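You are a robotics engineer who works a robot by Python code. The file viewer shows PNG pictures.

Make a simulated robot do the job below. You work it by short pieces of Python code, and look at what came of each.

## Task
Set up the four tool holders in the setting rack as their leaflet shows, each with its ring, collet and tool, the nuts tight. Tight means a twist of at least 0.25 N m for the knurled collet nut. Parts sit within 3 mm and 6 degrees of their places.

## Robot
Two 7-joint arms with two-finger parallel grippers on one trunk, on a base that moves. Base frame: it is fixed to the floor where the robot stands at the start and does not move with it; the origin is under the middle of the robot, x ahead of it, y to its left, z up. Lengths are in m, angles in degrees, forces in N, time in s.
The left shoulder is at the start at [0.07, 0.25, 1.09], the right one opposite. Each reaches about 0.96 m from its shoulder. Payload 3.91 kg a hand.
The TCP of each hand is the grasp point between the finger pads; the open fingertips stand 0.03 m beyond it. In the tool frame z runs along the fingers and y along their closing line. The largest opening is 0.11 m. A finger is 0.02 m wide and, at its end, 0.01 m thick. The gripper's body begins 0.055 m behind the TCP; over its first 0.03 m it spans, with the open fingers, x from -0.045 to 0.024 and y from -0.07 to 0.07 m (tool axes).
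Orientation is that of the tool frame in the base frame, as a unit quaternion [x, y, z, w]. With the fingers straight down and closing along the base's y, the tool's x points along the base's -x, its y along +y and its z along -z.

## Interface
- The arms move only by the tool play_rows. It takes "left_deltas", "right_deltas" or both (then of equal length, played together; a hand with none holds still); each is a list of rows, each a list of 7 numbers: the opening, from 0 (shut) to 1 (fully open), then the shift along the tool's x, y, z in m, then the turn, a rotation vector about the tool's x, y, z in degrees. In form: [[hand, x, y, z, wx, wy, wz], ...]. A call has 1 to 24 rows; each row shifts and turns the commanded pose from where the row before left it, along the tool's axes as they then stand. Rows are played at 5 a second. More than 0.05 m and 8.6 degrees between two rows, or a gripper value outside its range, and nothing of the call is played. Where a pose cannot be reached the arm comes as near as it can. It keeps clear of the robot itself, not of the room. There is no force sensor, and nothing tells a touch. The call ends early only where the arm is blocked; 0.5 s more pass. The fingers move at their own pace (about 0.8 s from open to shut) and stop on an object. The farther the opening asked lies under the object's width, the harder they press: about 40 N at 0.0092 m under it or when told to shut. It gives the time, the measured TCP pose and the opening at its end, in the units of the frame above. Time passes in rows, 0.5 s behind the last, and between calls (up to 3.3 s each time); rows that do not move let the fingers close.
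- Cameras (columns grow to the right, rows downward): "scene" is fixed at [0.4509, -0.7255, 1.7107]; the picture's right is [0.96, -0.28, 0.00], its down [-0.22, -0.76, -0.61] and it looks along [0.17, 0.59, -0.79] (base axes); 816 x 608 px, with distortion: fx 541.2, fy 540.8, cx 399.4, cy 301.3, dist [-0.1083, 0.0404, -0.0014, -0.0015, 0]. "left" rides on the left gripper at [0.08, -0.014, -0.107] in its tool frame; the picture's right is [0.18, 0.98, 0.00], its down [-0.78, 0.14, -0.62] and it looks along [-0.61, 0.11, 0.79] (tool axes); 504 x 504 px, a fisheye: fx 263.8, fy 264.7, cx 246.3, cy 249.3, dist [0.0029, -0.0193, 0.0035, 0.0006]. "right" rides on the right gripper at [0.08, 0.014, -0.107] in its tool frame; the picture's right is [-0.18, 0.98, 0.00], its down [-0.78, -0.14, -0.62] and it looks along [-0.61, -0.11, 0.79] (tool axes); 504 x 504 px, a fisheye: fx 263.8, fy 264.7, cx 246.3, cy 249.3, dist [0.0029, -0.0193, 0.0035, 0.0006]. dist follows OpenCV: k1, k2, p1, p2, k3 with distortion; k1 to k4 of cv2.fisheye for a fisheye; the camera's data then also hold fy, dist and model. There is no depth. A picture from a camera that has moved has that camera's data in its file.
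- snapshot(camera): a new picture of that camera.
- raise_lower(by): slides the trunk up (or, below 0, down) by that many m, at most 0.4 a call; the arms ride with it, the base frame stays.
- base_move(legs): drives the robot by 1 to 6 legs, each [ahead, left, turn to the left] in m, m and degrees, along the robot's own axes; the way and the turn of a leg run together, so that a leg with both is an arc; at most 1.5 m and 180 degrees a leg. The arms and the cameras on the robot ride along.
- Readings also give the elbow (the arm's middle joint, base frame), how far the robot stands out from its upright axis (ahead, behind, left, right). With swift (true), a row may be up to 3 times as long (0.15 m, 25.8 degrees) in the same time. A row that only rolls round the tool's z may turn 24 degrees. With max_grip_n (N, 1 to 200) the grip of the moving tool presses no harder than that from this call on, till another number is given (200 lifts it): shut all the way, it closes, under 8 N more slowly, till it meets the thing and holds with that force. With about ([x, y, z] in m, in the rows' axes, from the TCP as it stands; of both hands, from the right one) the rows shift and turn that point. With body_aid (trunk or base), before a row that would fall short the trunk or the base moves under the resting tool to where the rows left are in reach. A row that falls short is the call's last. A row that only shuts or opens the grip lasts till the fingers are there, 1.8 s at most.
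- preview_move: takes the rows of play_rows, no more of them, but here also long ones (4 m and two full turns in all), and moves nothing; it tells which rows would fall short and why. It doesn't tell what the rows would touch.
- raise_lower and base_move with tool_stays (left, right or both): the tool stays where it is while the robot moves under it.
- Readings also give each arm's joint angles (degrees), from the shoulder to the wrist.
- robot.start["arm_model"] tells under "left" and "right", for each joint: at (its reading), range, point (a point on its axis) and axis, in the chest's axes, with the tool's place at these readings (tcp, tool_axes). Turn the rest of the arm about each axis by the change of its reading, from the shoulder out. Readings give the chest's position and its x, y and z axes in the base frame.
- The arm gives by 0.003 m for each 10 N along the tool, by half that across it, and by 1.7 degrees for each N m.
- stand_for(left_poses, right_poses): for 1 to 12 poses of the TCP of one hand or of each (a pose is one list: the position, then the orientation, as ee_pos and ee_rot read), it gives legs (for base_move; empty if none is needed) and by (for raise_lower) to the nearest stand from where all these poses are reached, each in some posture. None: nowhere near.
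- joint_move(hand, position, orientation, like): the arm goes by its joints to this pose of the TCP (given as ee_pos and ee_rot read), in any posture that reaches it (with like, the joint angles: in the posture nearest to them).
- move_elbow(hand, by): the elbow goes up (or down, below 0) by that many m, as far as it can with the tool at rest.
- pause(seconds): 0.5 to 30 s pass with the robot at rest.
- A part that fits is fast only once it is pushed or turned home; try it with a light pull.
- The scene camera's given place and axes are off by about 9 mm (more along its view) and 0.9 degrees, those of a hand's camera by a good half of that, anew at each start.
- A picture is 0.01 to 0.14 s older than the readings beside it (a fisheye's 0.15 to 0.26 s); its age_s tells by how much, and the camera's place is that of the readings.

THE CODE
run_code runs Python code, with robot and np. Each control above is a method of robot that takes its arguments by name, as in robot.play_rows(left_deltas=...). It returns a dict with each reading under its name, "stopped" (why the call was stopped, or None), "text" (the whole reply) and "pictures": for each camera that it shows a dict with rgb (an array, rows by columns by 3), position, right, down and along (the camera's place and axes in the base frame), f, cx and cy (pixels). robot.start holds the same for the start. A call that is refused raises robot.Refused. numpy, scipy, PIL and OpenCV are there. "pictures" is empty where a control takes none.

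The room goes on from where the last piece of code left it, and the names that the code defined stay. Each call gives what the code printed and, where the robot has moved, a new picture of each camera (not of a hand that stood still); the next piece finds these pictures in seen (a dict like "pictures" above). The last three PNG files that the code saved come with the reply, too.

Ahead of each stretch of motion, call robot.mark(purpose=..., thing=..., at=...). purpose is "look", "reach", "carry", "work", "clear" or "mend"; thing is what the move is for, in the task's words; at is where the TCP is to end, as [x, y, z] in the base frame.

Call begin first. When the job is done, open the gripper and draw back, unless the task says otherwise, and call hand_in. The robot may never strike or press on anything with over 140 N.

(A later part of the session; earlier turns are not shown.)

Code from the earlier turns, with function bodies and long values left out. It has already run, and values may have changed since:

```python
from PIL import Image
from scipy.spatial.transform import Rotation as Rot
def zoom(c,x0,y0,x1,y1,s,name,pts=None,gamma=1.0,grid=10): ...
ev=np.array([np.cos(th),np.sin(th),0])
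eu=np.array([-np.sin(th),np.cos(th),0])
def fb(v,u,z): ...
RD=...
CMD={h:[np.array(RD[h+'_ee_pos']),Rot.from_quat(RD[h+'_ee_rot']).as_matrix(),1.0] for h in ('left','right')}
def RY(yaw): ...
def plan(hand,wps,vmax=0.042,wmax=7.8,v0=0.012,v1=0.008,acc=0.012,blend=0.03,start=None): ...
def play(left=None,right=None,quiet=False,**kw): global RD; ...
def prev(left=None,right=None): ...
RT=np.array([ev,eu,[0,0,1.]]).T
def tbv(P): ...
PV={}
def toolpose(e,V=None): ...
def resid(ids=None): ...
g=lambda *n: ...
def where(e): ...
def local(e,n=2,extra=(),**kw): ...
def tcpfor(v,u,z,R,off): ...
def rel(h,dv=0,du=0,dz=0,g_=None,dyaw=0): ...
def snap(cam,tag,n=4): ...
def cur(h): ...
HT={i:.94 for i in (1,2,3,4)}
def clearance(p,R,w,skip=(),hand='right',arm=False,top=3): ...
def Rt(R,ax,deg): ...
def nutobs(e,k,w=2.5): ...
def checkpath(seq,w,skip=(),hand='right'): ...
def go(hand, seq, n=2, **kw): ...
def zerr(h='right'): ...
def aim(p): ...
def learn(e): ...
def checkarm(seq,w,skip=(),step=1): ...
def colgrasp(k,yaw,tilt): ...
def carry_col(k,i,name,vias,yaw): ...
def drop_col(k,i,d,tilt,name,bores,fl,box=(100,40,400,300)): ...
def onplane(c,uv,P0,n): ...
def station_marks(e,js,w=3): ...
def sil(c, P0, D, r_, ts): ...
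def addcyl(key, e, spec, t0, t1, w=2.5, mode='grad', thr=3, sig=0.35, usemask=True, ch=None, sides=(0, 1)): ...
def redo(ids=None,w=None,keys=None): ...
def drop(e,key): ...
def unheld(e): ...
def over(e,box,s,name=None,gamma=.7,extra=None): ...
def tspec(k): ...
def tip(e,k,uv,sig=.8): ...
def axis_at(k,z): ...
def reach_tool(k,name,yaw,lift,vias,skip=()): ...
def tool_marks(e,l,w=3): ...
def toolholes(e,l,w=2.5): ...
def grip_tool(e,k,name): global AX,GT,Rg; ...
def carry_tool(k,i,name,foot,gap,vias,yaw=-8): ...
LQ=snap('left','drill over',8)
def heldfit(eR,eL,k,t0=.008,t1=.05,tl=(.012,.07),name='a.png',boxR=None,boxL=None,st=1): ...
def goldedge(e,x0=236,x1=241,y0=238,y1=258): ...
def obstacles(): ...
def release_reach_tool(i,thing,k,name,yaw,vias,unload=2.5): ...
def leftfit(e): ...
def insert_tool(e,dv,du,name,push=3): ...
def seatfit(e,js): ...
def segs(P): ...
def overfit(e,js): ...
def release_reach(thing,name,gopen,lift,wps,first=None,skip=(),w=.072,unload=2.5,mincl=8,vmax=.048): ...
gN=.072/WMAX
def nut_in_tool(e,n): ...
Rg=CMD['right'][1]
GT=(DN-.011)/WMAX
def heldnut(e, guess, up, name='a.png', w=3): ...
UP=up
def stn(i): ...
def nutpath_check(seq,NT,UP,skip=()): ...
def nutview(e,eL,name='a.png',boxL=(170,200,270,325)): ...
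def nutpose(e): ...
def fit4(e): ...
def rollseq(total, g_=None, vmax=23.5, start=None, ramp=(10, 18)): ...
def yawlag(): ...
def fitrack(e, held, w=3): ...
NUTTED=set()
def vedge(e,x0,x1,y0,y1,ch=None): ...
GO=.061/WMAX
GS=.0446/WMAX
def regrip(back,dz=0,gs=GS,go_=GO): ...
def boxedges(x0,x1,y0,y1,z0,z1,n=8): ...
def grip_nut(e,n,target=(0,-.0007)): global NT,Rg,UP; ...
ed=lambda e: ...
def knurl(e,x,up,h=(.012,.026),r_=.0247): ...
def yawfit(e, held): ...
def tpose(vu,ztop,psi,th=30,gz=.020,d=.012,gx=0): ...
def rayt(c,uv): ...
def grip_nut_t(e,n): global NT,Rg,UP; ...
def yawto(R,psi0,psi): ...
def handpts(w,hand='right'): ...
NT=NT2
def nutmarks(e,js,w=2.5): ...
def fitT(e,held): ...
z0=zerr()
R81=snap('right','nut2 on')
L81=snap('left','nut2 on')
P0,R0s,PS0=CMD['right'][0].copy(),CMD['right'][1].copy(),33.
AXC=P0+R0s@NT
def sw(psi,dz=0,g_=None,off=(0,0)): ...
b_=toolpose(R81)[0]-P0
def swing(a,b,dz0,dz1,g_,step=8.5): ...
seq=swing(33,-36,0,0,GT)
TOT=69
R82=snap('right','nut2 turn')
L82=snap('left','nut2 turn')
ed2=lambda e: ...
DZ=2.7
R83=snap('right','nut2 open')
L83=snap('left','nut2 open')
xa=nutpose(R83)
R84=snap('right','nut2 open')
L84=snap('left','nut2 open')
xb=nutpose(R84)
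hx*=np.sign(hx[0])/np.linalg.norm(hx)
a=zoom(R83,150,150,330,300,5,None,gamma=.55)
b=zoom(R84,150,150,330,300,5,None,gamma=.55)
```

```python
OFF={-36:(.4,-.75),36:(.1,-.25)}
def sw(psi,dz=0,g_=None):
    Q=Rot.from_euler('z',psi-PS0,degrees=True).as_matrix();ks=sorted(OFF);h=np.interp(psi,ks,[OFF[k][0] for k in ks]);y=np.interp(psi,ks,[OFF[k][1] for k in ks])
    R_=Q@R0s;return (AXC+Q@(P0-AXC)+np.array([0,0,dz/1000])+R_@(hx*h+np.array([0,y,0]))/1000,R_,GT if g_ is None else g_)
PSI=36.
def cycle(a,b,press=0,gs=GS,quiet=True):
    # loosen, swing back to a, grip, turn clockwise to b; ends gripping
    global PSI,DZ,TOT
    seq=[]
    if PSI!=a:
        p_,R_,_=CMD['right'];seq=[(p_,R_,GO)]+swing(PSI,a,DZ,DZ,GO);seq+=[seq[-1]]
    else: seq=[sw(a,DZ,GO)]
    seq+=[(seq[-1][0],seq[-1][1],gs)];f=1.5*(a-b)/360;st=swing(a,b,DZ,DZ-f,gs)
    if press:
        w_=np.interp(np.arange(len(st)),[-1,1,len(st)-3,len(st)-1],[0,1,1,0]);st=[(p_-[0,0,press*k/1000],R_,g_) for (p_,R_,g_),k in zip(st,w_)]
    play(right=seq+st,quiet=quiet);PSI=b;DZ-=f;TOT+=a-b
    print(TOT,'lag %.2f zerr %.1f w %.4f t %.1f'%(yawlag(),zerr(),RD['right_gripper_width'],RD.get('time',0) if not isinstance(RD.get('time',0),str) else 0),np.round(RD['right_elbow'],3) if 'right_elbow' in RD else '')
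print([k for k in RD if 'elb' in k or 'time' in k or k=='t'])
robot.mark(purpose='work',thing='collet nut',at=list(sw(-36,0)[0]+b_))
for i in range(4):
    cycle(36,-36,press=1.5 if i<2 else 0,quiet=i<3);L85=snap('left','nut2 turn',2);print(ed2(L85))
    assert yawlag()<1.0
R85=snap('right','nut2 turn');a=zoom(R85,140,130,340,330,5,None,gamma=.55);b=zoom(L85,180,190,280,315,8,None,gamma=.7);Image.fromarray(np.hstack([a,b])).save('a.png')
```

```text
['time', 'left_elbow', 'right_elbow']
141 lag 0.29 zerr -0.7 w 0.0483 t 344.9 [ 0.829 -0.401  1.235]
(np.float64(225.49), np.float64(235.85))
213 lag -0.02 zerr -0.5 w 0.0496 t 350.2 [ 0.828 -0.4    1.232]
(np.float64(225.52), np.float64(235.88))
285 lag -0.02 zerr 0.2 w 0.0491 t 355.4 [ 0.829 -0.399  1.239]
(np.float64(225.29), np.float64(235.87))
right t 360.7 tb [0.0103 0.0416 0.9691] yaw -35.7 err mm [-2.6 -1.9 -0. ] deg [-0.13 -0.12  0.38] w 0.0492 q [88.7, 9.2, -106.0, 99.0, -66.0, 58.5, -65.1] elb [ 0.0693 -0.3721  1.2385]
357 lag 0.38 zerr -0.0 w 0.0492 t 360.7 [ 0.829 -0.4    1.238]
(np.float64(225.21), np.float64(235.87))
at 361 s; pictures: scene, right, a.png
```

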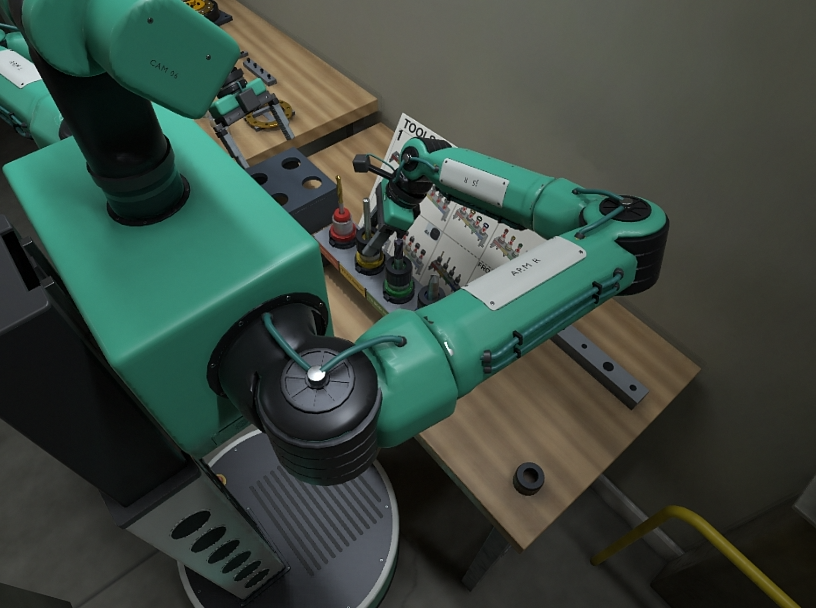

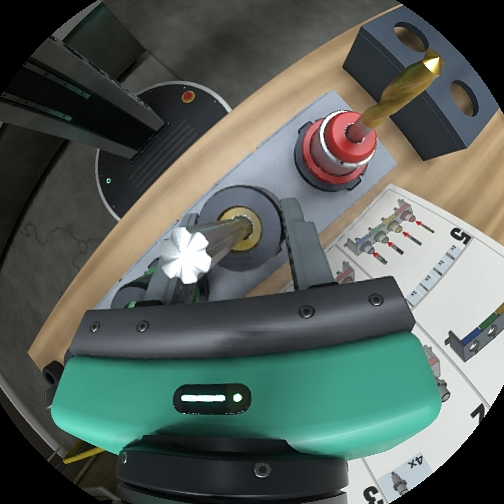

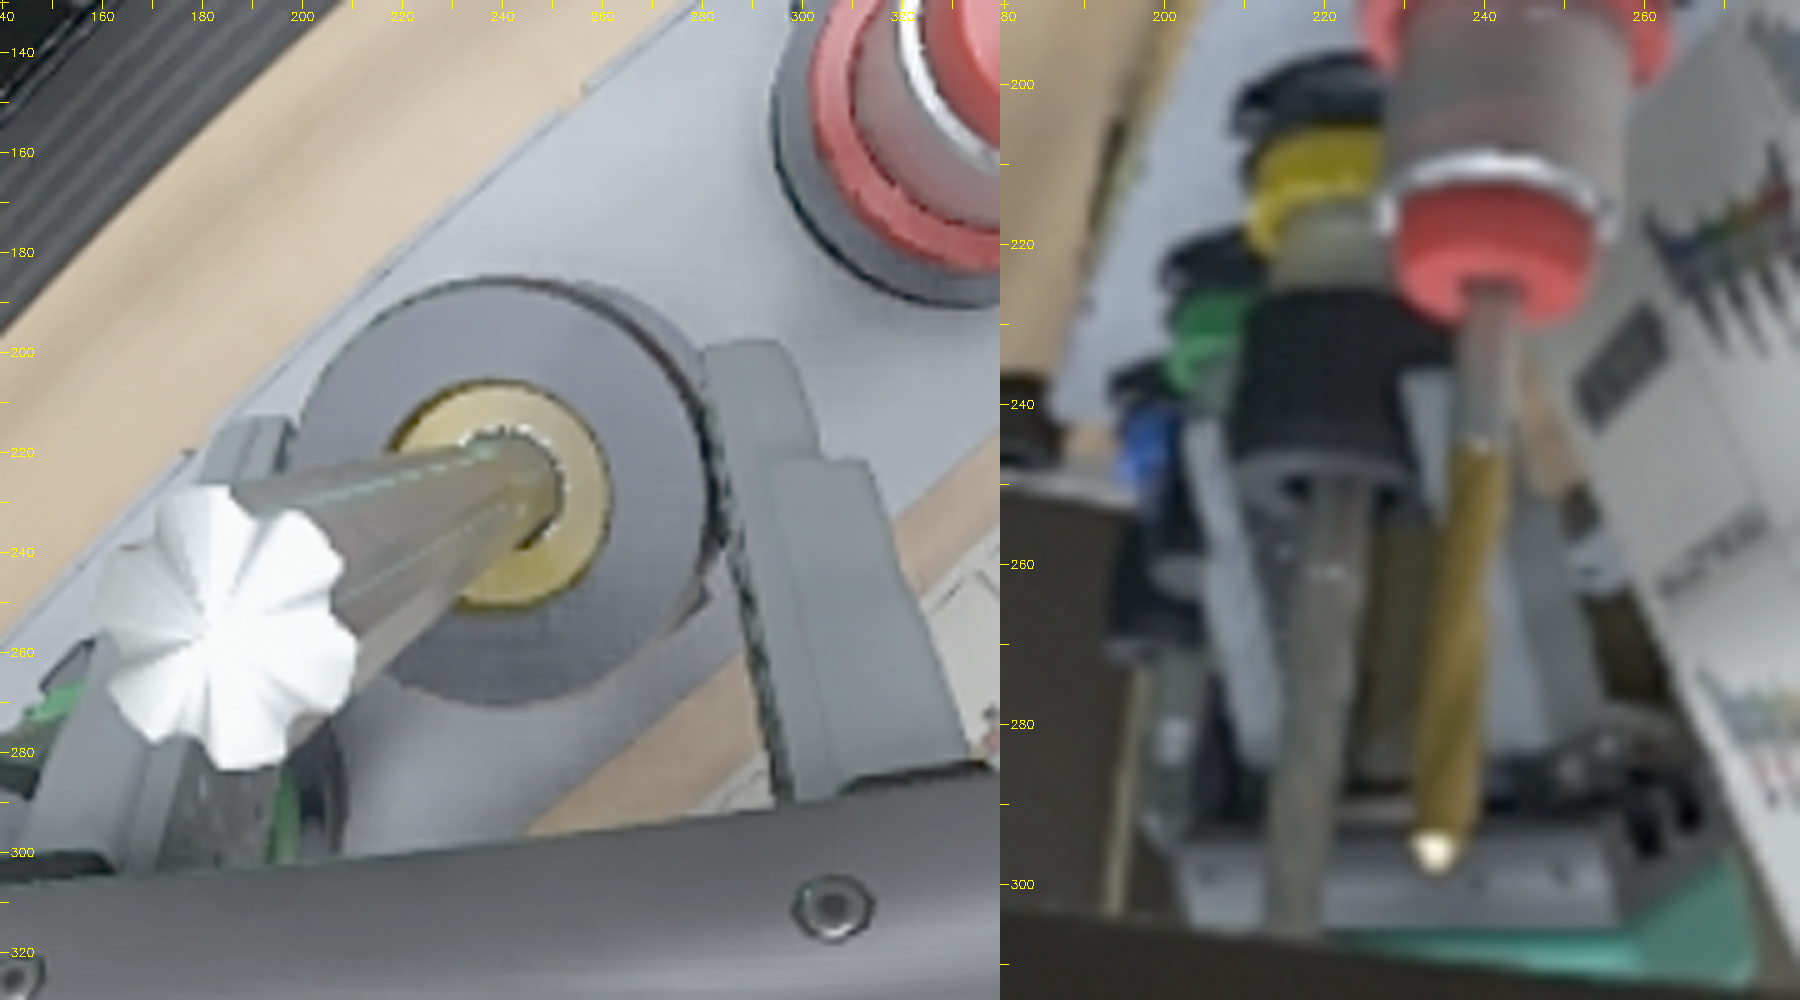

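```python
while TOT<1070:
    cycle(36,-36)
    if yawlag()>.95: break
L86=snap('left','nut2 turn');print(ed2(L86));R86=snap('right','nut2 turn')
a=zoom(R86,140,130,340,330,5,None,gamma=.55);b=zoom(L86,180,190,280,315,8,None,gamma=.7);Image.fromarray(np.hstack([a,b])).save('a.png')
```

```text
429 lag 0.14 zerr 0.6 w 0.0497 t 366.0 [ 0.829 -0.4    1.238]
501 lag 0.24 zerr 0.5 w 0.0482 t 371.3 [ 0.828 -0.397  1.237]
573 lag 0.37 zerr -0.5 w 0.0497 t 376.8 [ 0.828 -0.397  1.237]
645 lag 0.16 zerr -0.0 w 0.0489 t 382.1 [ 0.828 -0.397  1.237]
717 lag 0.36 zerr 0.1 w 0.0489 t 387.5 [ 0.827 -0.403  1.234]
789 lag 0.07 zerr 0.1 w 0.0498 t 393.0 [ 0.827 -0.403  1.234]
861 lag 0.10 zerr -0.9 w 0.0478 t 398.2 [ 0.83  -0.4    1.235]
933 lag 0.01 zerr 1.2 w 0.0498 t 403.5 [ 0.828 -0.4    1.23 ]
1005 lag 0.18 zerr -0.4 w 0.0491 t 408.7 [ 0.83  -0.4    1.232]
1077 lag 0.32 zerr 0.1 w 0.0492 t 414.0 [ 0.83  -0.403  1.234]
(np.float64(223.79), np.float64(235.93))
at 414 s; pictures: scene, a.png
```

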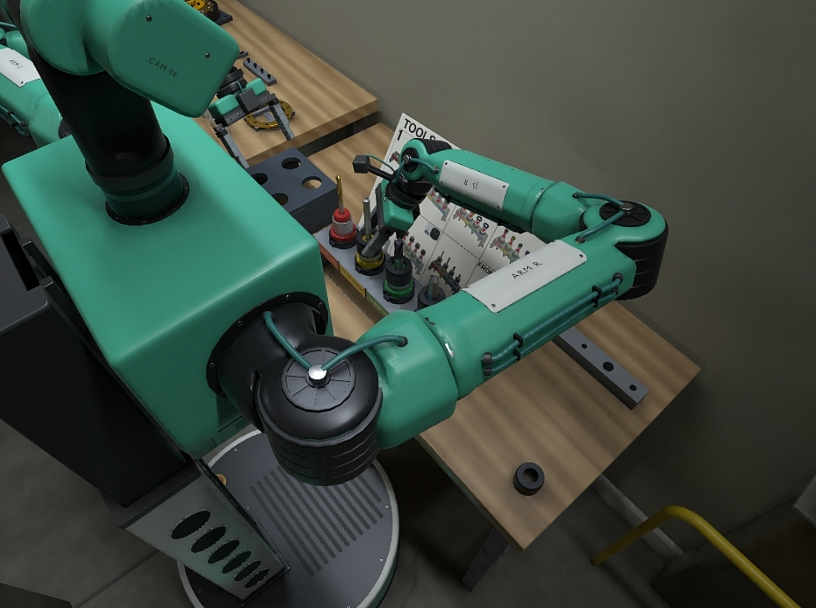

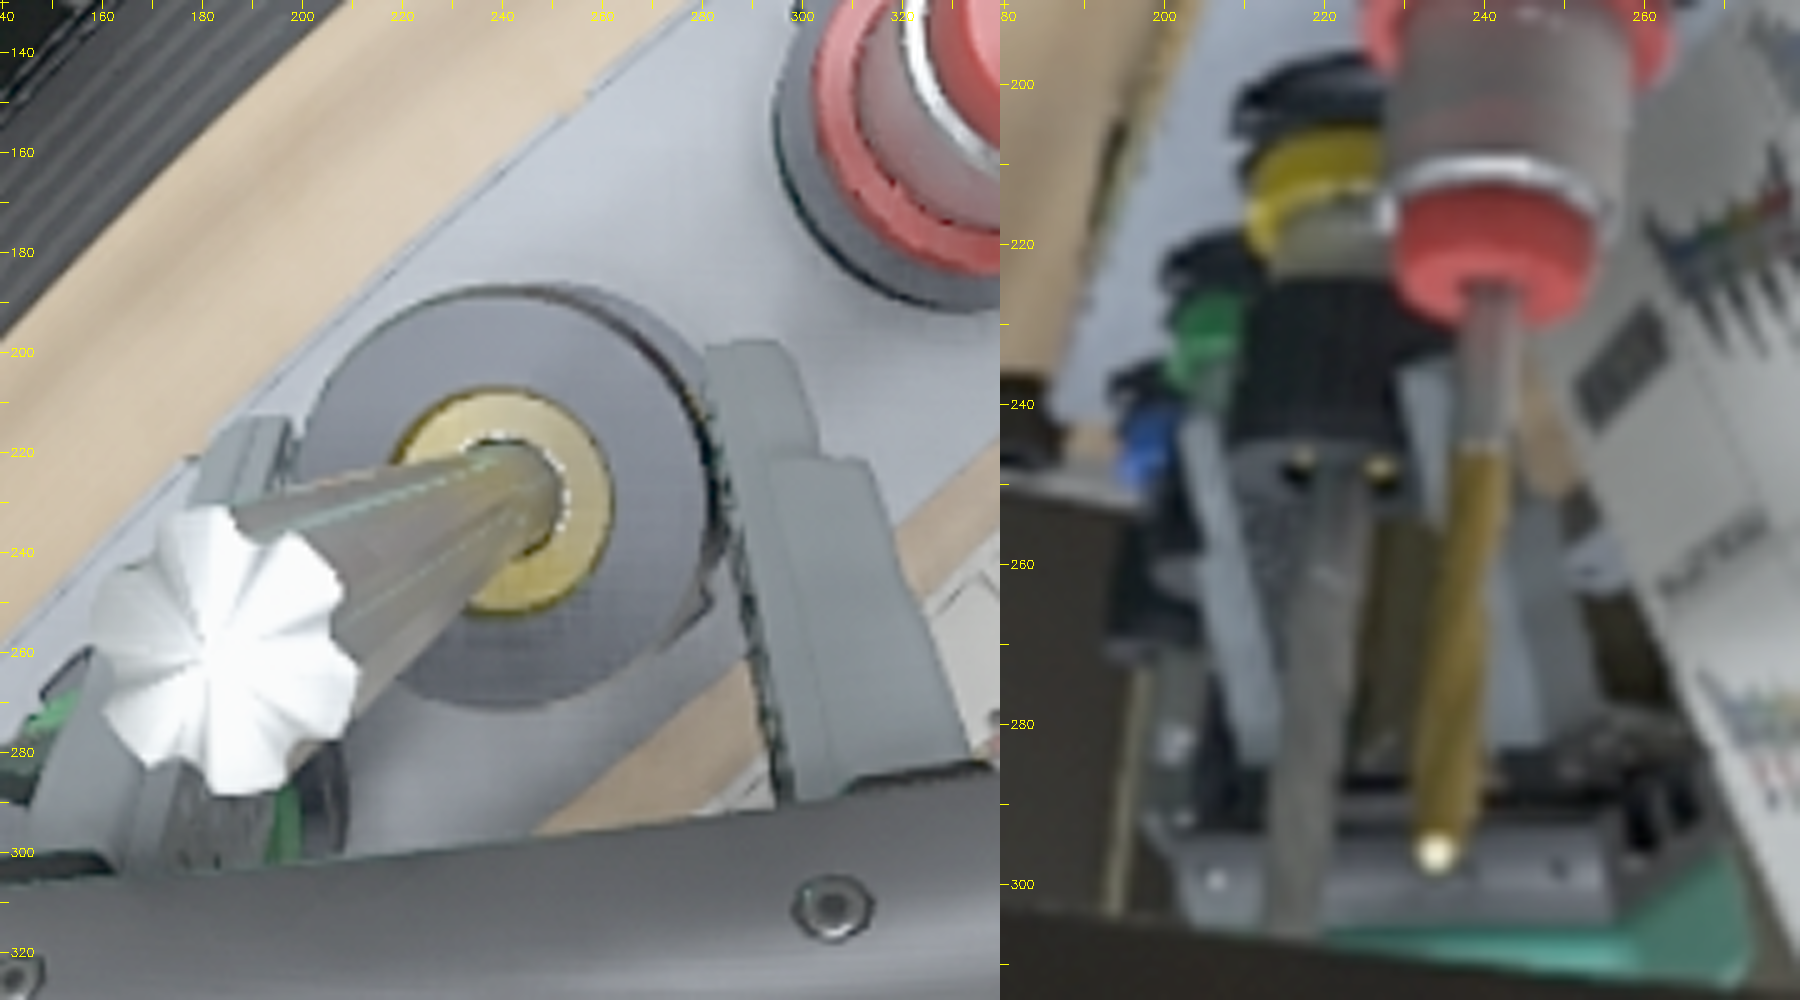

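```python
cycle(36,-36,gs=GT,quiet=False)
L87=snap('left','nut2 turn');print(ed2(L87));R87=snap('right','nut2 turn')
a=zoom(R87,140,130,340,330,5,None,gamma=.55);b=zoom(L87,180,190,280,315,8,None,gamma=.7);Image.fromarray(np.hstack([a,b])).save('a.png')
```

```text
right t 419.3 tb [0.0092 0.0423 0.9681] yaw -34.7 err mm [-3.7 -1.2  2.3] deg [0.02 0.08 1.3 ] w 0.0493 q [86.9, 9.5, -104.6, 98.9, -67.7, 60.0, -65.4] elb [ 0.0695 -0.3719  1.2265]
1149 lag 1.30 zerr 2.3 w 0.0493 t 419.3 [ 0.829 -0.4    1.226]
(np.float64(224.45), np.float64(236.42))
at 419 s; pictures: scene, a.png
```

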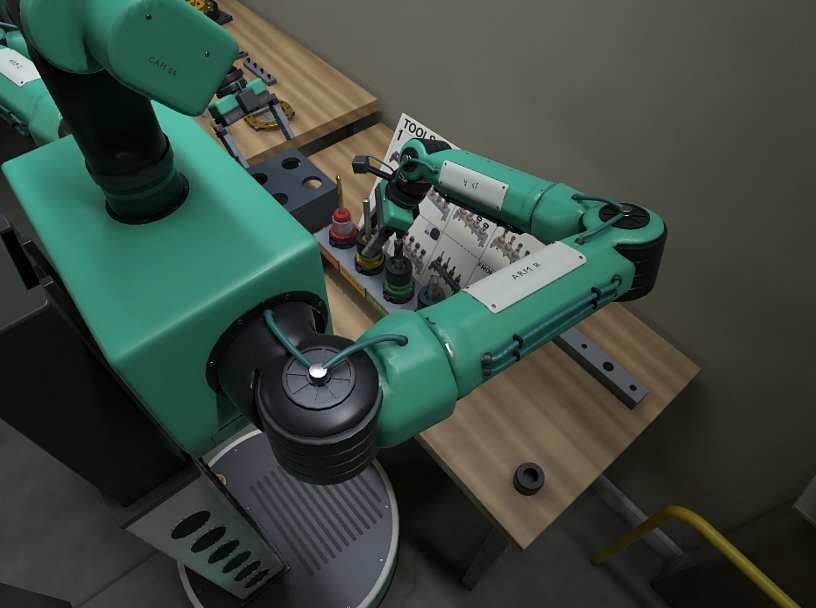

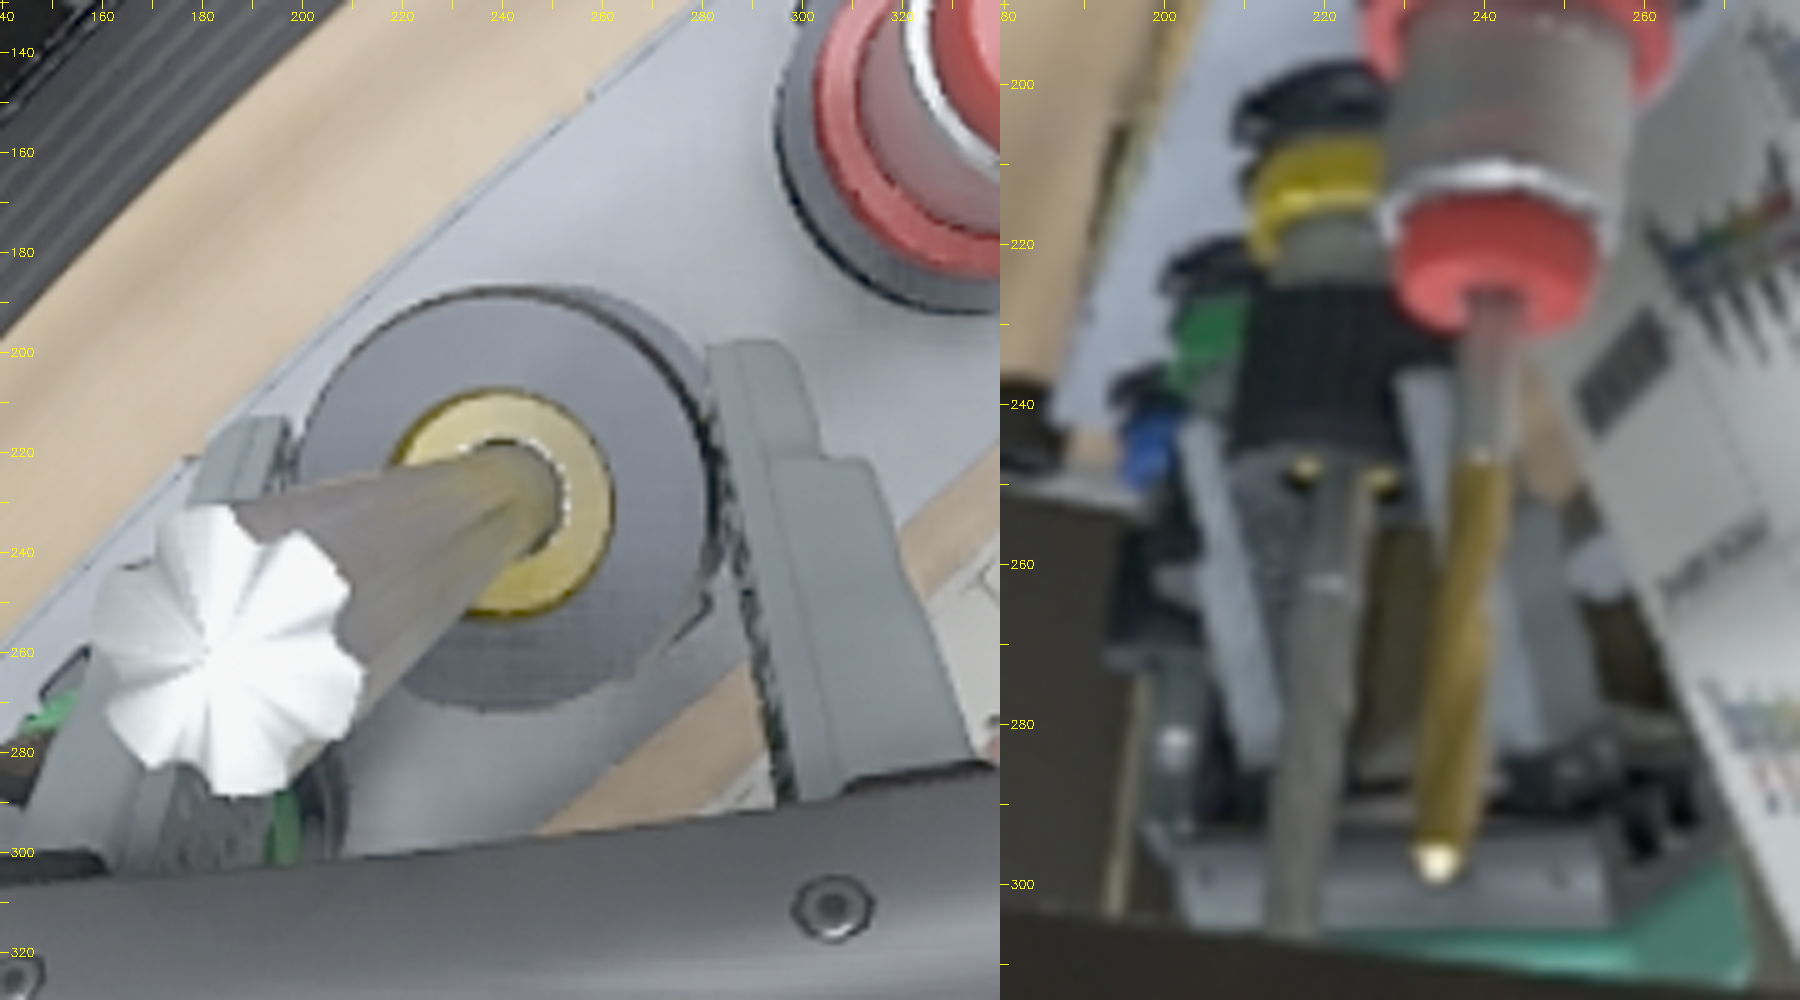

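```python
NUTTED.add(2);HT[2]=.96
pl,Rl=toolpose(LQ)
def leftobs(pl,Rl):
    Q=tbv(np.vstack([pl+q@Rl.T for q in handpts(.11,'left').values()]+[pl+np.array([[0,0,-.26],[.05,0,-.26],[-.05,0,-.26],[0,.05,-.26],[0,-.05,-.26]])@Rl.T]));from scipy.spatial import cKDTree;T=cKDTree(Q);return lambda X:T.query(X)[0]
def handclear(p,R,f):
    a=np.linspace(0,6.28,24);ex=np.vstack([np.c_[.065*np.cos(a),.065*np.sin(a),z+0*a] for z in (-.24,-.27,-.3)])
    return round(min(f(tbv(p+Q@R.T)).min() for Q in list(handpts(.061).values())+[ex])*1000)
f0=leftobs(pl,Rl);pl2=pl+(-.06*ev+.13*eu+np.array([0,0,.03]));f1=leftobs(pl2,Rl)
for psi in (-38,-36,0,36,55,70,80,90,100):
    p,R,nt,up=tpose(stn(1),.9592,psi);print(psi,clearance(p,R,.061,skip=('holder1','tool1'),top=2,arm=True),'left now',handclear(p,R,f0),'left moved',handclear(p,R,f1))
print(RD['left_joint angles'],tbv(np.array(RD['left_elbow'])))
```

```text
-38 ([(9, 'body', 'tool2'), (16, 'finger', 'holder2')], [85.0, -3.0, -104.0, 86.0, -67.0, 60.0, -62.0], np.float64(0.0)) left now 132 left moved 255
-36 ([(10, 'body', 'tool2'), (15, 'finger', 'holder2')], [85.0, -3.0, -103.0, 85.0, -66.0, 61.0, -65.0], np.float64(0.0)) left now 132 left moved 255
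0 ([(18, 'finger', 'holder2'), (31, 'body', 'tool2')], [83.0, -12.0, -102.0, 71.0, -63.0, 83.0, -101.0], np.float64(0.0)) left now 111 left moved 252
36 ([(27, 'finger', 'holder2'), (46, 'finger', 'tool2')], [84.0, -22.0, -105.0, 61.0, -66.0, 97.0, -133.0], np.float64(0.0)) left now 77 left moved 217
55 ([(37, 'finger', 'holder2'), (40, 'forearm', 'tool2')], [73.0, -23.0, -90.0, 62.0, -91.0, 113.0, -146.0], np.float64(4.7)) left now 67 left moved 189
70 ([(35, 'forearm', 'tool2'), (42, 'forearm', 'tool1')], [72.0, -23.0, -90.0, 66.0, -98.0, 115.0, -159.0], np.float64(11.8)) left now 43 left moved 161
80 ([(35, 'forearm', 'tool2'), (41, 'forearm', 'tool1')], [72.0, -23.0, -91.0, 68.0, -101.0, 115.0, -167.0], np.float64(14.6)) left now 25 left moved 140
90 ([(40, 'forearm', 'tool2'), (43, 'forearm', 'tool1')], [74.0, -23.0, -94.0, 71.0, -102.0, 114.0, -172.0], np.float64(17.4)) left now 12 left moved 124
100 ([(48, 'finger', 'rack'), (51, 'finger', 'holder2')], [81.0, -23.0, -100.0, 77.0, -98.0, 107.0, -172.0], np.float64(30.8)) left now 9 left moved 116
[88.5, 103.9, -96.5, 130.1, 113.9, -65.3, -61.6] [[-0.408   0.5666  1.2545]]
at 419 s; pictures: none, as the robot has not moved
```

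```python
pG,RG,ntT,upT=tpose(g('nut3_v','nut3_u'),PV['znut'],-22);G=aim(pG);print(clearance(pG,RG,.072,skip=('nut3',),arm=True))
p,R,_=CMD['right']
first=[(p+[0,0,.001],R,GO),(p+[0,0,.003],R,GO+.02)]
first_,seq,cl,ca=release_reach('collet nut','nut',GO+.02,1.125,[(fb(.0,-.24,1.10),Rt(RY(-28),'y',30),gN,.12),(G+[0,0,.11],RG,gN,.06),(G,RG,gN)],first=first,skip=('nut3','holder2'))
assert cl[0]>=7 and ca[0][0]>15
c=cur('right');robot.mark(purpose='clear',thing='collet nut',at=list(fb(c[0],c[1],1.125)));play(right=[(p,R,GO)]+first[1:],quiet=True)
robot.mark(purpose='reach',thing='collet nut',at=list(G));go('right',seq)
L88=snap('left','nut on 2');R88=snap('right','nut3 pre')
nutobs(R88,'nut3',3);local(R88,w=1.5);where(R88);resid([R88['id']])
a=over(R88,(100,110,380,350),4,gamma=.55);b=zoom(L88,170,190,270,310,8,None,gamma=.7)
Image.fromarray(np.hstack([a,b])).save('a.png');print(ed2(L88));print(nut_in_tool(R88,'nut3'))
```

```text
([(138, 'forearm', 'nut3'), (171, 'body', 'block'), (178, 'wrist', 'block')], [79.0, 66.0, -121.0, 106.0, -78.0, 67.0, -126.0], np.float64(0.0))
20 [11, 15, 22, 23, 43, 48, 63, 66, 60, 54, 71, 101, 131, 158, 177, 199, 202, 186, 176, 171] (11, 'body', 'tool2') ((83, 'tool2', 0), [73.0, 68.0, -113.0, 107.0, -80.0, 70.0, -125.0], array([-0.1676, -0.6887,  1.1996]))
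right 22 every row is in reach
right t 425.7 tb [-0.0364 -0.4485  0.821 ] yaw -21.7 err mm [-0.3 -2.   1.3] deg [ 0.15 -0.34  0.22] w 0.0722 q [74.2, 68.3, -113.9, 107.5, -80.6, 70.0, -125.1] elb [-0.17   -0.6893  1.2036]
174 right TCP [ -36.1 -448.5  820.4] yaw -21.65 lean v,u [-26.35  10.67] reading [ -36.4 -448.5  821. ] corr [ 0.76 -0.46 -0.48  0.58 -0.59  0.09]
174:read n3 0.38; 174:nut3o n19 0.63; 174:nut3i n48 0.34; 
(np.float64(223.48), np.float64(235.9))
(array([ 0.0053, -0.0007,  0.0116]), array([ 0.4963,  0.003 , -0.8682]))
at 426 s; pictures: scene, right, a.png
```

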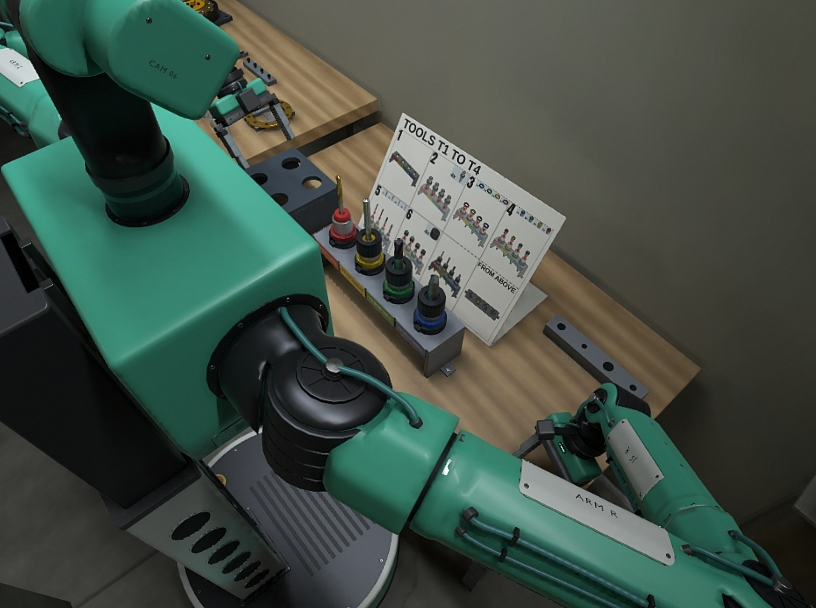

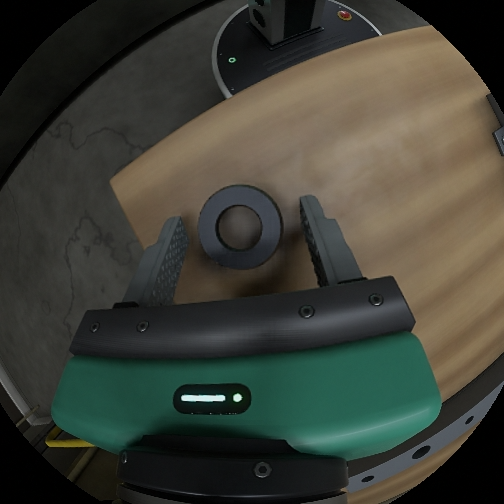

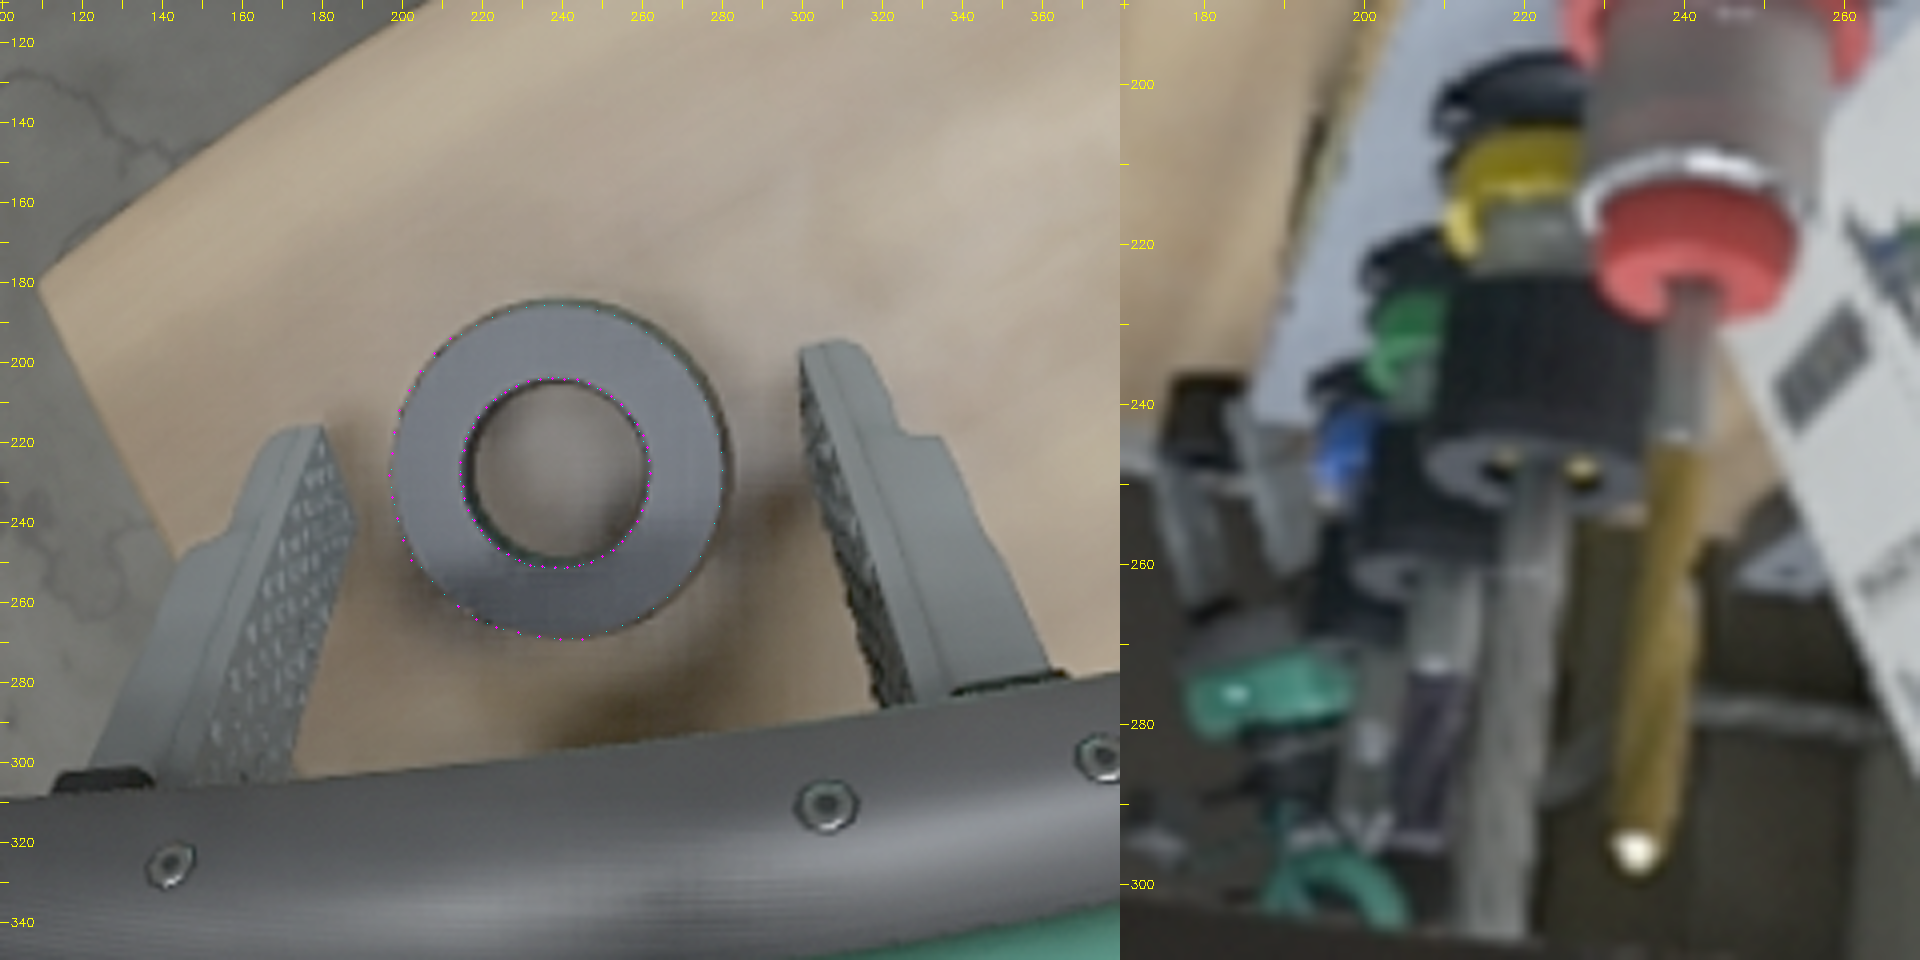

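```python
R89=grip_nut_t(R88,'nut3')
c=cur('right');PS0=42.;Rp_=yawto(Rg,-22,PS0)
E=aim(tcpfor(*stn(1),1.049,Rp_,NT));zt_=E[2]+.062
wps=[(fb(c[0],c[1],c[2]+.12),Rg,GT,.06),(fb(.0,-.22,zt_-.01),yawto(Rg,-22,0),GT,.12),(np.r_[E[:2],zt_],Rp_,GT,.025),(E,Rp_,GT)]
seq=plan('right',wps,vmax=.049,wmax=8.3,v0=.006,v1=.004,acc=.012)
cl=checkpath(seq,.05);ca=checkarm(seq,.05);ch=nutpath_check(seq,NT,UP);print(len(seq),cl,ca,ch);prev(right=seq)
print(min(handclear(p_,R_,f0) for p_,R_,_ in seq))
for psi in (44,47,50,54):
    R_=yawto(Rg,-22,psi);prev(right=seq[1::2]+[seq[-1],(aim(tcpfor(*stn(1),.96,Rp_,NT)),Rp_,GT),(aim(tcpfor(*stn(1),.958,R_,NT)),R_,GT)])
```

```text
bias [-0.  -2.   0.7]
shift [-0.4007  0.1478 -2.0878]
right t 427.2 tb [-0.037  -0.4501  0.8176] yaw -21.8 err mm [-0.5 -3.7 -0. ] deg [ 0.12 -0.09  0.11] w 0.0491 q [73.9, 68.2, -113.9, 107.3, -80.6, 69.8, -125.2] elb [-0.1707 -0.6918  1.2007]
nut top in tool [ 6.2007 -0.6056  9.5559] n [60, 49] rms 0.26424617679964546
21 (18, 'finger', 'tool1', 19) ((142, 'tool2', 20), [92.0, -23.0, -98.0, 62.0, -63.0, 105.0, -136.0], array([ 0.0304, -0.1552,  1.2648])) [(231, 'block'), (231, 'block'), (233, 'block'), (227, 'rack'), (207, 'rack'), (180, 'rack'), (161, 'rack'), (132, 'holder4'), (101, 'tool4'), (68, 'tool4'), (51, 'tool4'), (57, 'tool4'), (54, 'tool3'), (54, 'tool3'), (27, 'tool2'), (28, 'tool2'), (31, 'tool2'), (29, 'tool1'), (11, 'tool1'), (11, 'tool1'), (11, 'tool1')]
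right 21 every row is in reach
98
right 13 every row is in reach
right 13 every row is in reach
right 13 every row is in reach
right 13 right hand would fall short: row 13 (row 13: the arm would meet the robot's body; short by 0.002 m and 5.0 degrees; no clear posture reaches the last pose from here; it does with the base 0.071 m ahead and 0.071 to the left; it does with the tool turned by [3.0, 13.0, -7.0] degrees about the base axes; with body_aid the robot looks for a place from which the rows are in reach)
at 427 s; pictures: scene, right, b.png
```

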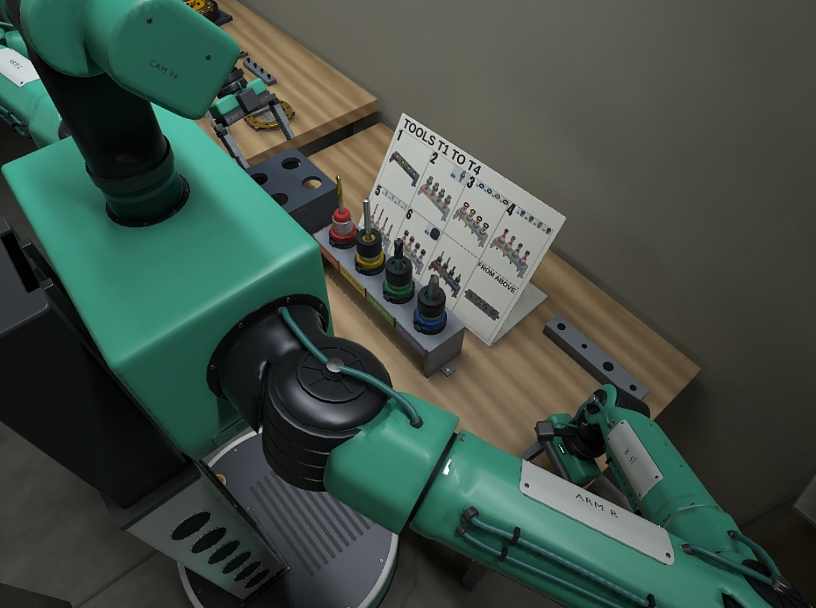

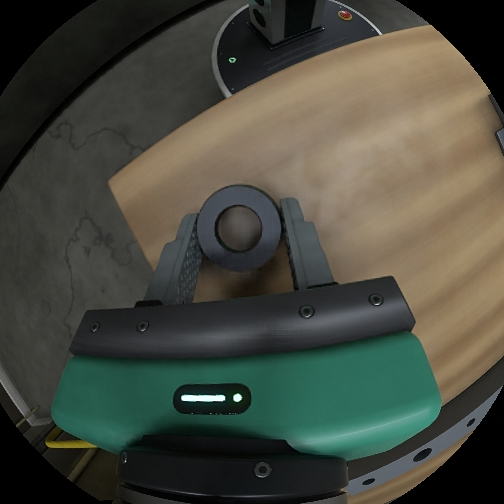

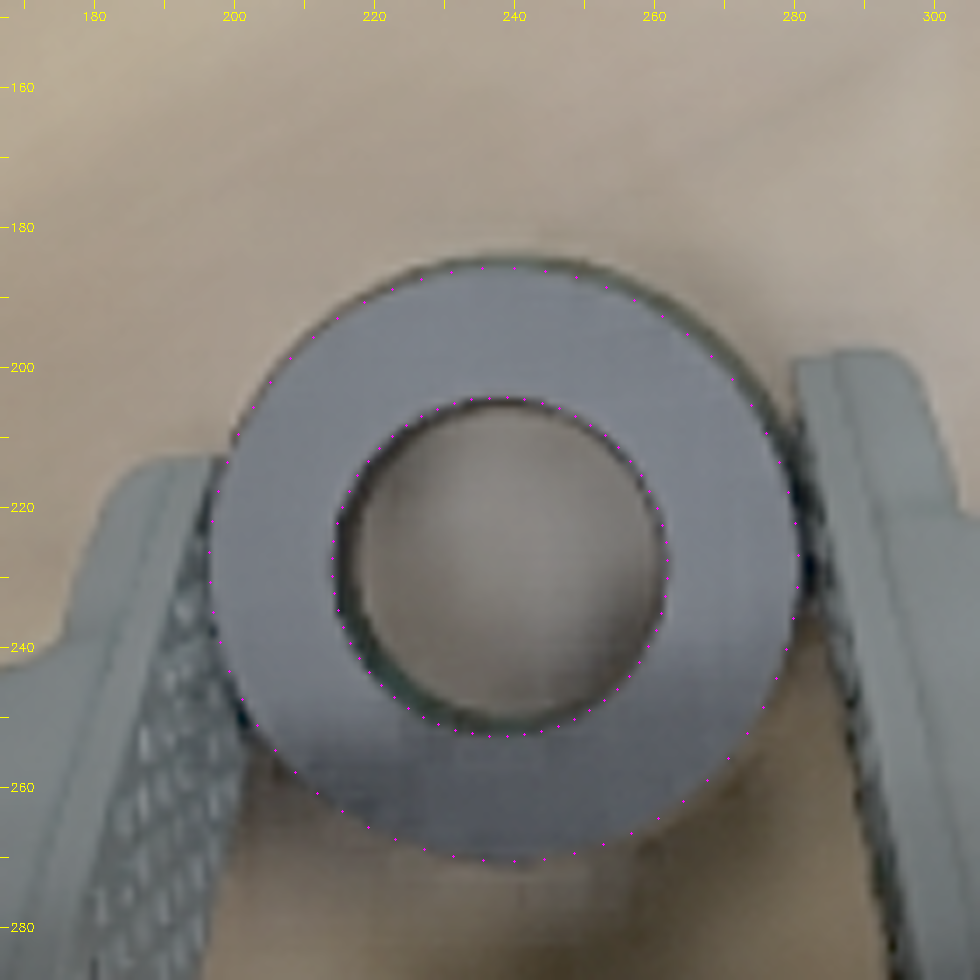

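```python
PS0=38.;Rp_=yawto(Rg,-22,PS0)
E=aim(tcpfor(*stn(1),1.049,Rp_,NT));zt_=E[2]+.062
wps=[(fb(c[0],c[1],c[2]+.12),Rg,GT,.06),(fb(.0,-.22,zt_-.01),yawto(Rg,-22,0),GT,.12),(np.r_[E[:2],zt_],Rp_,GT,.025),(E,Rp_,GT)]
seq=plan('right',wps,vmax=.049,wmax=8.3,v0=.006,v1=.004,acc=.012)
cl=checkpath(seq,.05);ch=nutpath_check(seq,NT,UP);print(len(seq),cl,min(ch));prev(right=seq);assert cl[0]>=8 and min(ch)[0]>=8
robot.mark(purpose='carry',thing='collet nut',at=list(E-[0,0,.086]));go('right',seq)
R90=snap('right','nut3 over');L90=snap('left','nut3 over')
fitT(R90,1);NT2=nutpose(R90);print(stn(1)*1000)
p,R=toolpose(R90);print('nut lean',np.degrees(RT.T@(R@UP))[:2])
a=over(R90,(40,90,340,320),4,gamma=.55);b=zoom(L90,190,200,290,315,8,None,gamma=.7)
Image.fromarray(np.hstack([a,b])).save('a.png')
```

```text
21 (19, 'finger', 'tool1', 19) (11, 'tool1')
right 21 every row is in reach
right t 432.7 tb [0.0111 0.1402 1.0572] yaw 38.3 err mm [-4.7 -4.2  1.3] deg [ 0.1  -0.    0.32] w 0.0491 q [91.9, -20.4, -97.6, 66.1, -62.7, 103.0, -130.7] elb [ 0.0411 -0.1683  1.2634]
176 right TCP [  11.6  142.9 1056.8] yaw 38.22 lean v,u [-22.41 -17.66] reading [  11.1  140.2 1057.2] corr [-0.92  1.29 -0.06  2.21 -0.35 -0.35]
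176:read n3 0.90; 176:flb2 n14 0.22; 176:flb3 n10 0.42; 176:sn2i n12 0.18; 176:sn2o n14 0.43; 176:sn3i n9 0.53; 176:sn3o n15 0.24; 176:sn4i n7 0.11; 176:sn4o n10 0.35; 
nut top in tool [ 6.2055 -0.6269  9.4537] n [60, 47] rms 0.23383268377685662
nut top [   4.0162  136.1484 1051.734 ]
[  4.0892 136.8113]
nut lean [-0.0184  0.2095]
at 433 s; pictures: scene, right, a.png
```

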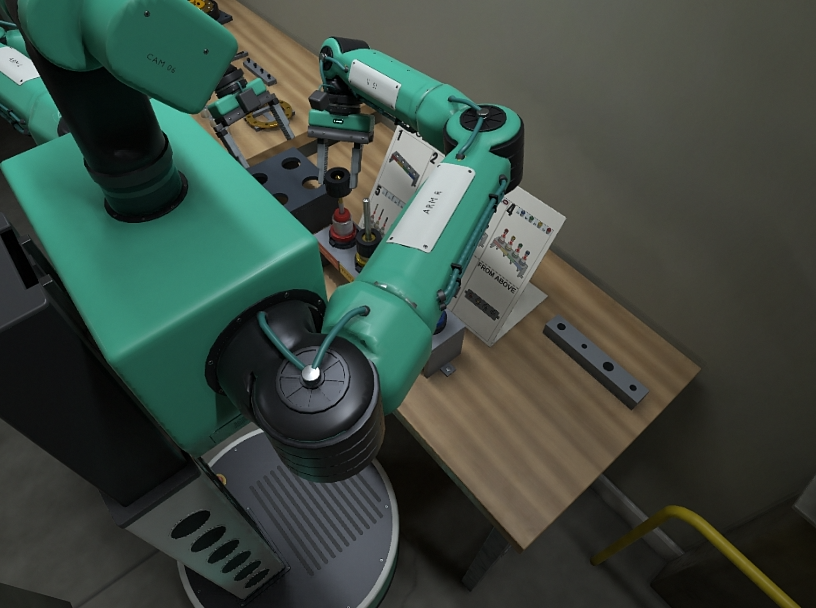

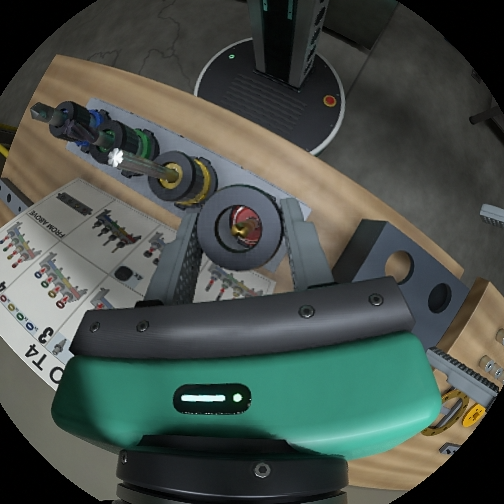

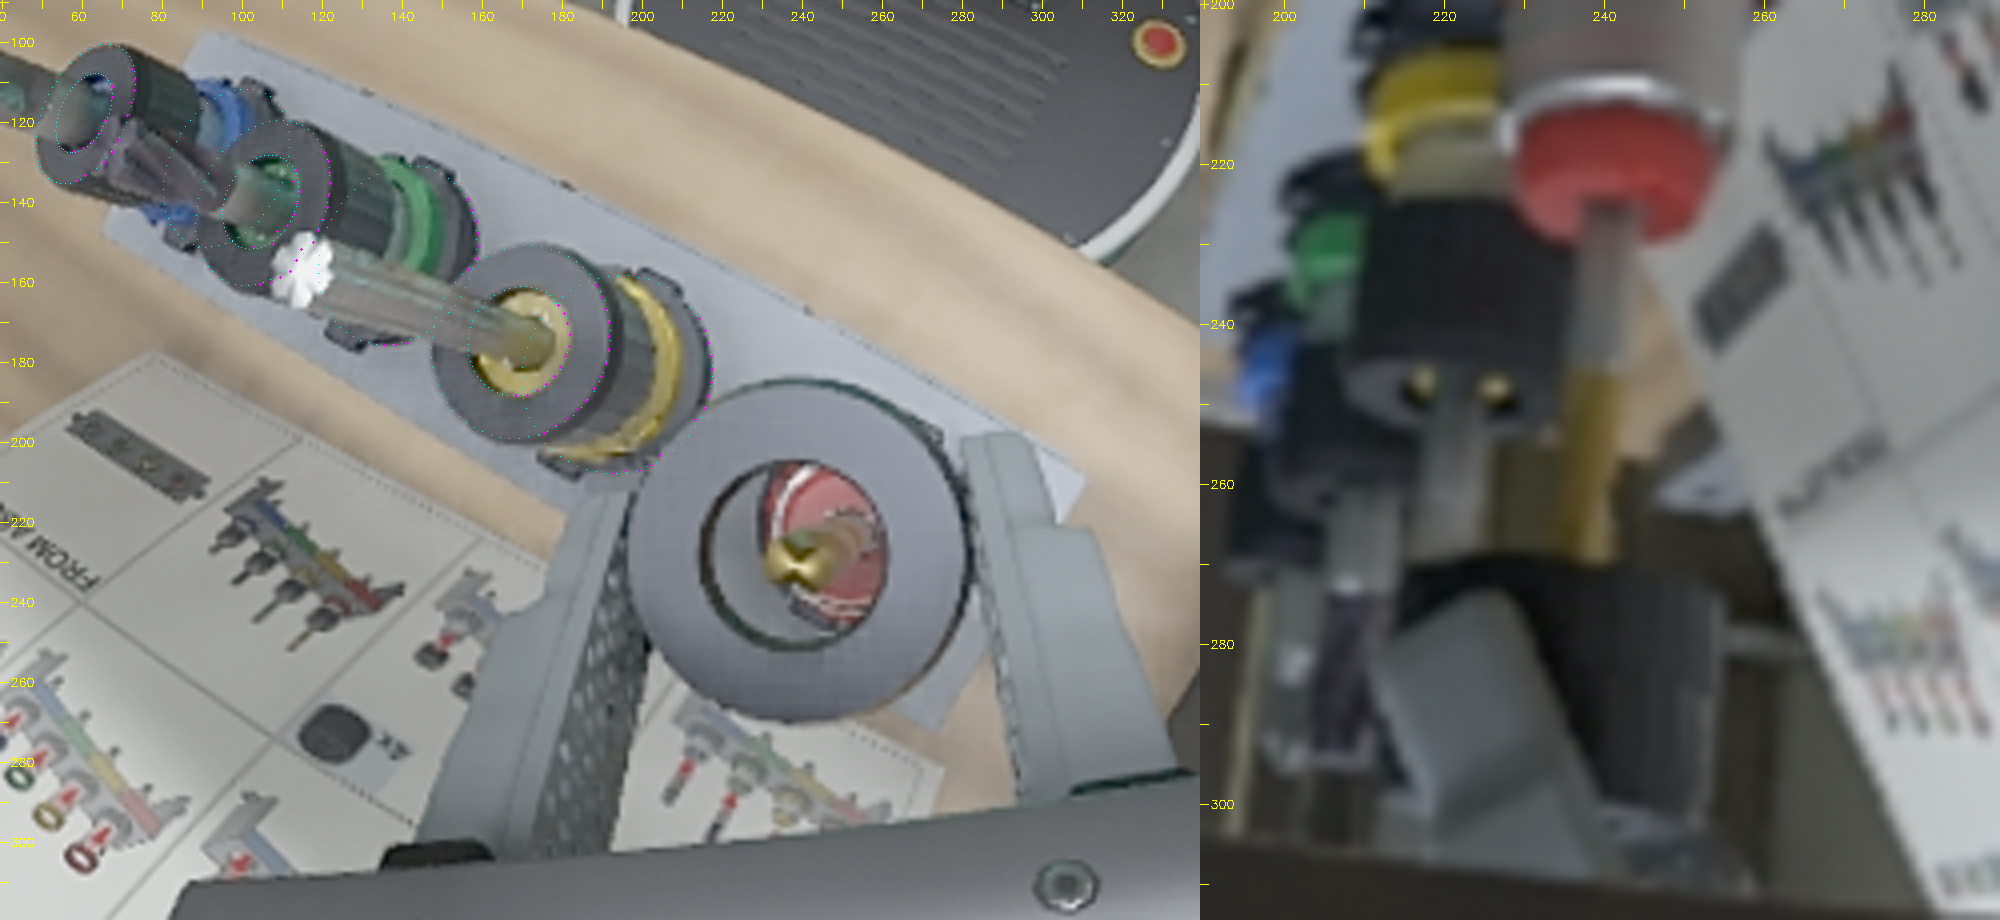

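```python
NT=NT2;learn(R90);z0=zerr()
seq=[rel('right',-.1,.4,-2)]+[rel('right',-.5*d/70,.6,-d) for d in (7,16,28,41,53,62,68,71)]
go('right',seq);print(z0,zerr())
R91=snap('right','nut3 low');L91=snap('left','nut3 low')
fitT(R91,1);nutpose(R91);print(stn(1)*1000)
a=over(R91,(30,80,390,320),3,gamma=.55);b=zoom(L91,190,180,290,270,8,None,gamma=.7)
Image.fromarray(np.hstack([a,b])).save('a.png')
```

```text
bias [-4.3 -1.5  1. ]
right t 435.0 tb [0.0108 0.1417 0.985 ] yaw 38.3 err mm [-4.5 -3.2  0.1] deg [ 0.1  -0.    0.32] w 0.0491 q [85.9, -21.4, -102.3, 63.8, -67.0, 99.1, -133.1] elb [ 0.0351 -0.1612  1.2269]
1.3330485629214905 0.13304856292151168
178 right TCP [ 10.8 142.7 985.2] yaw 38.29 lean v,u [-22.47 -17.92] reading [ 10.8 141.7 985. ] corr [-0.72 -0.13  1.13 -3.77  0.1   2.82]
178:read n3 0.44; 178:flb2 n17 0.24; 178:flb3 n5 0.20; 178:sn2i n16 0.27; 178:sn2o n15 0.22; 178:sn3i n5 0.75; 178:sn3o n13 0.31; 178:sn4o n7 0.20; 
nut top in tool [ 6.1418 -0.619   9.634 ] n [50, 42] rms 0.25494488863019155
nut top [  3.2746 135.9016 979.997 ]
[  4.0892 136.8113]
at 435 s; pictures: scene, right, a.png
```

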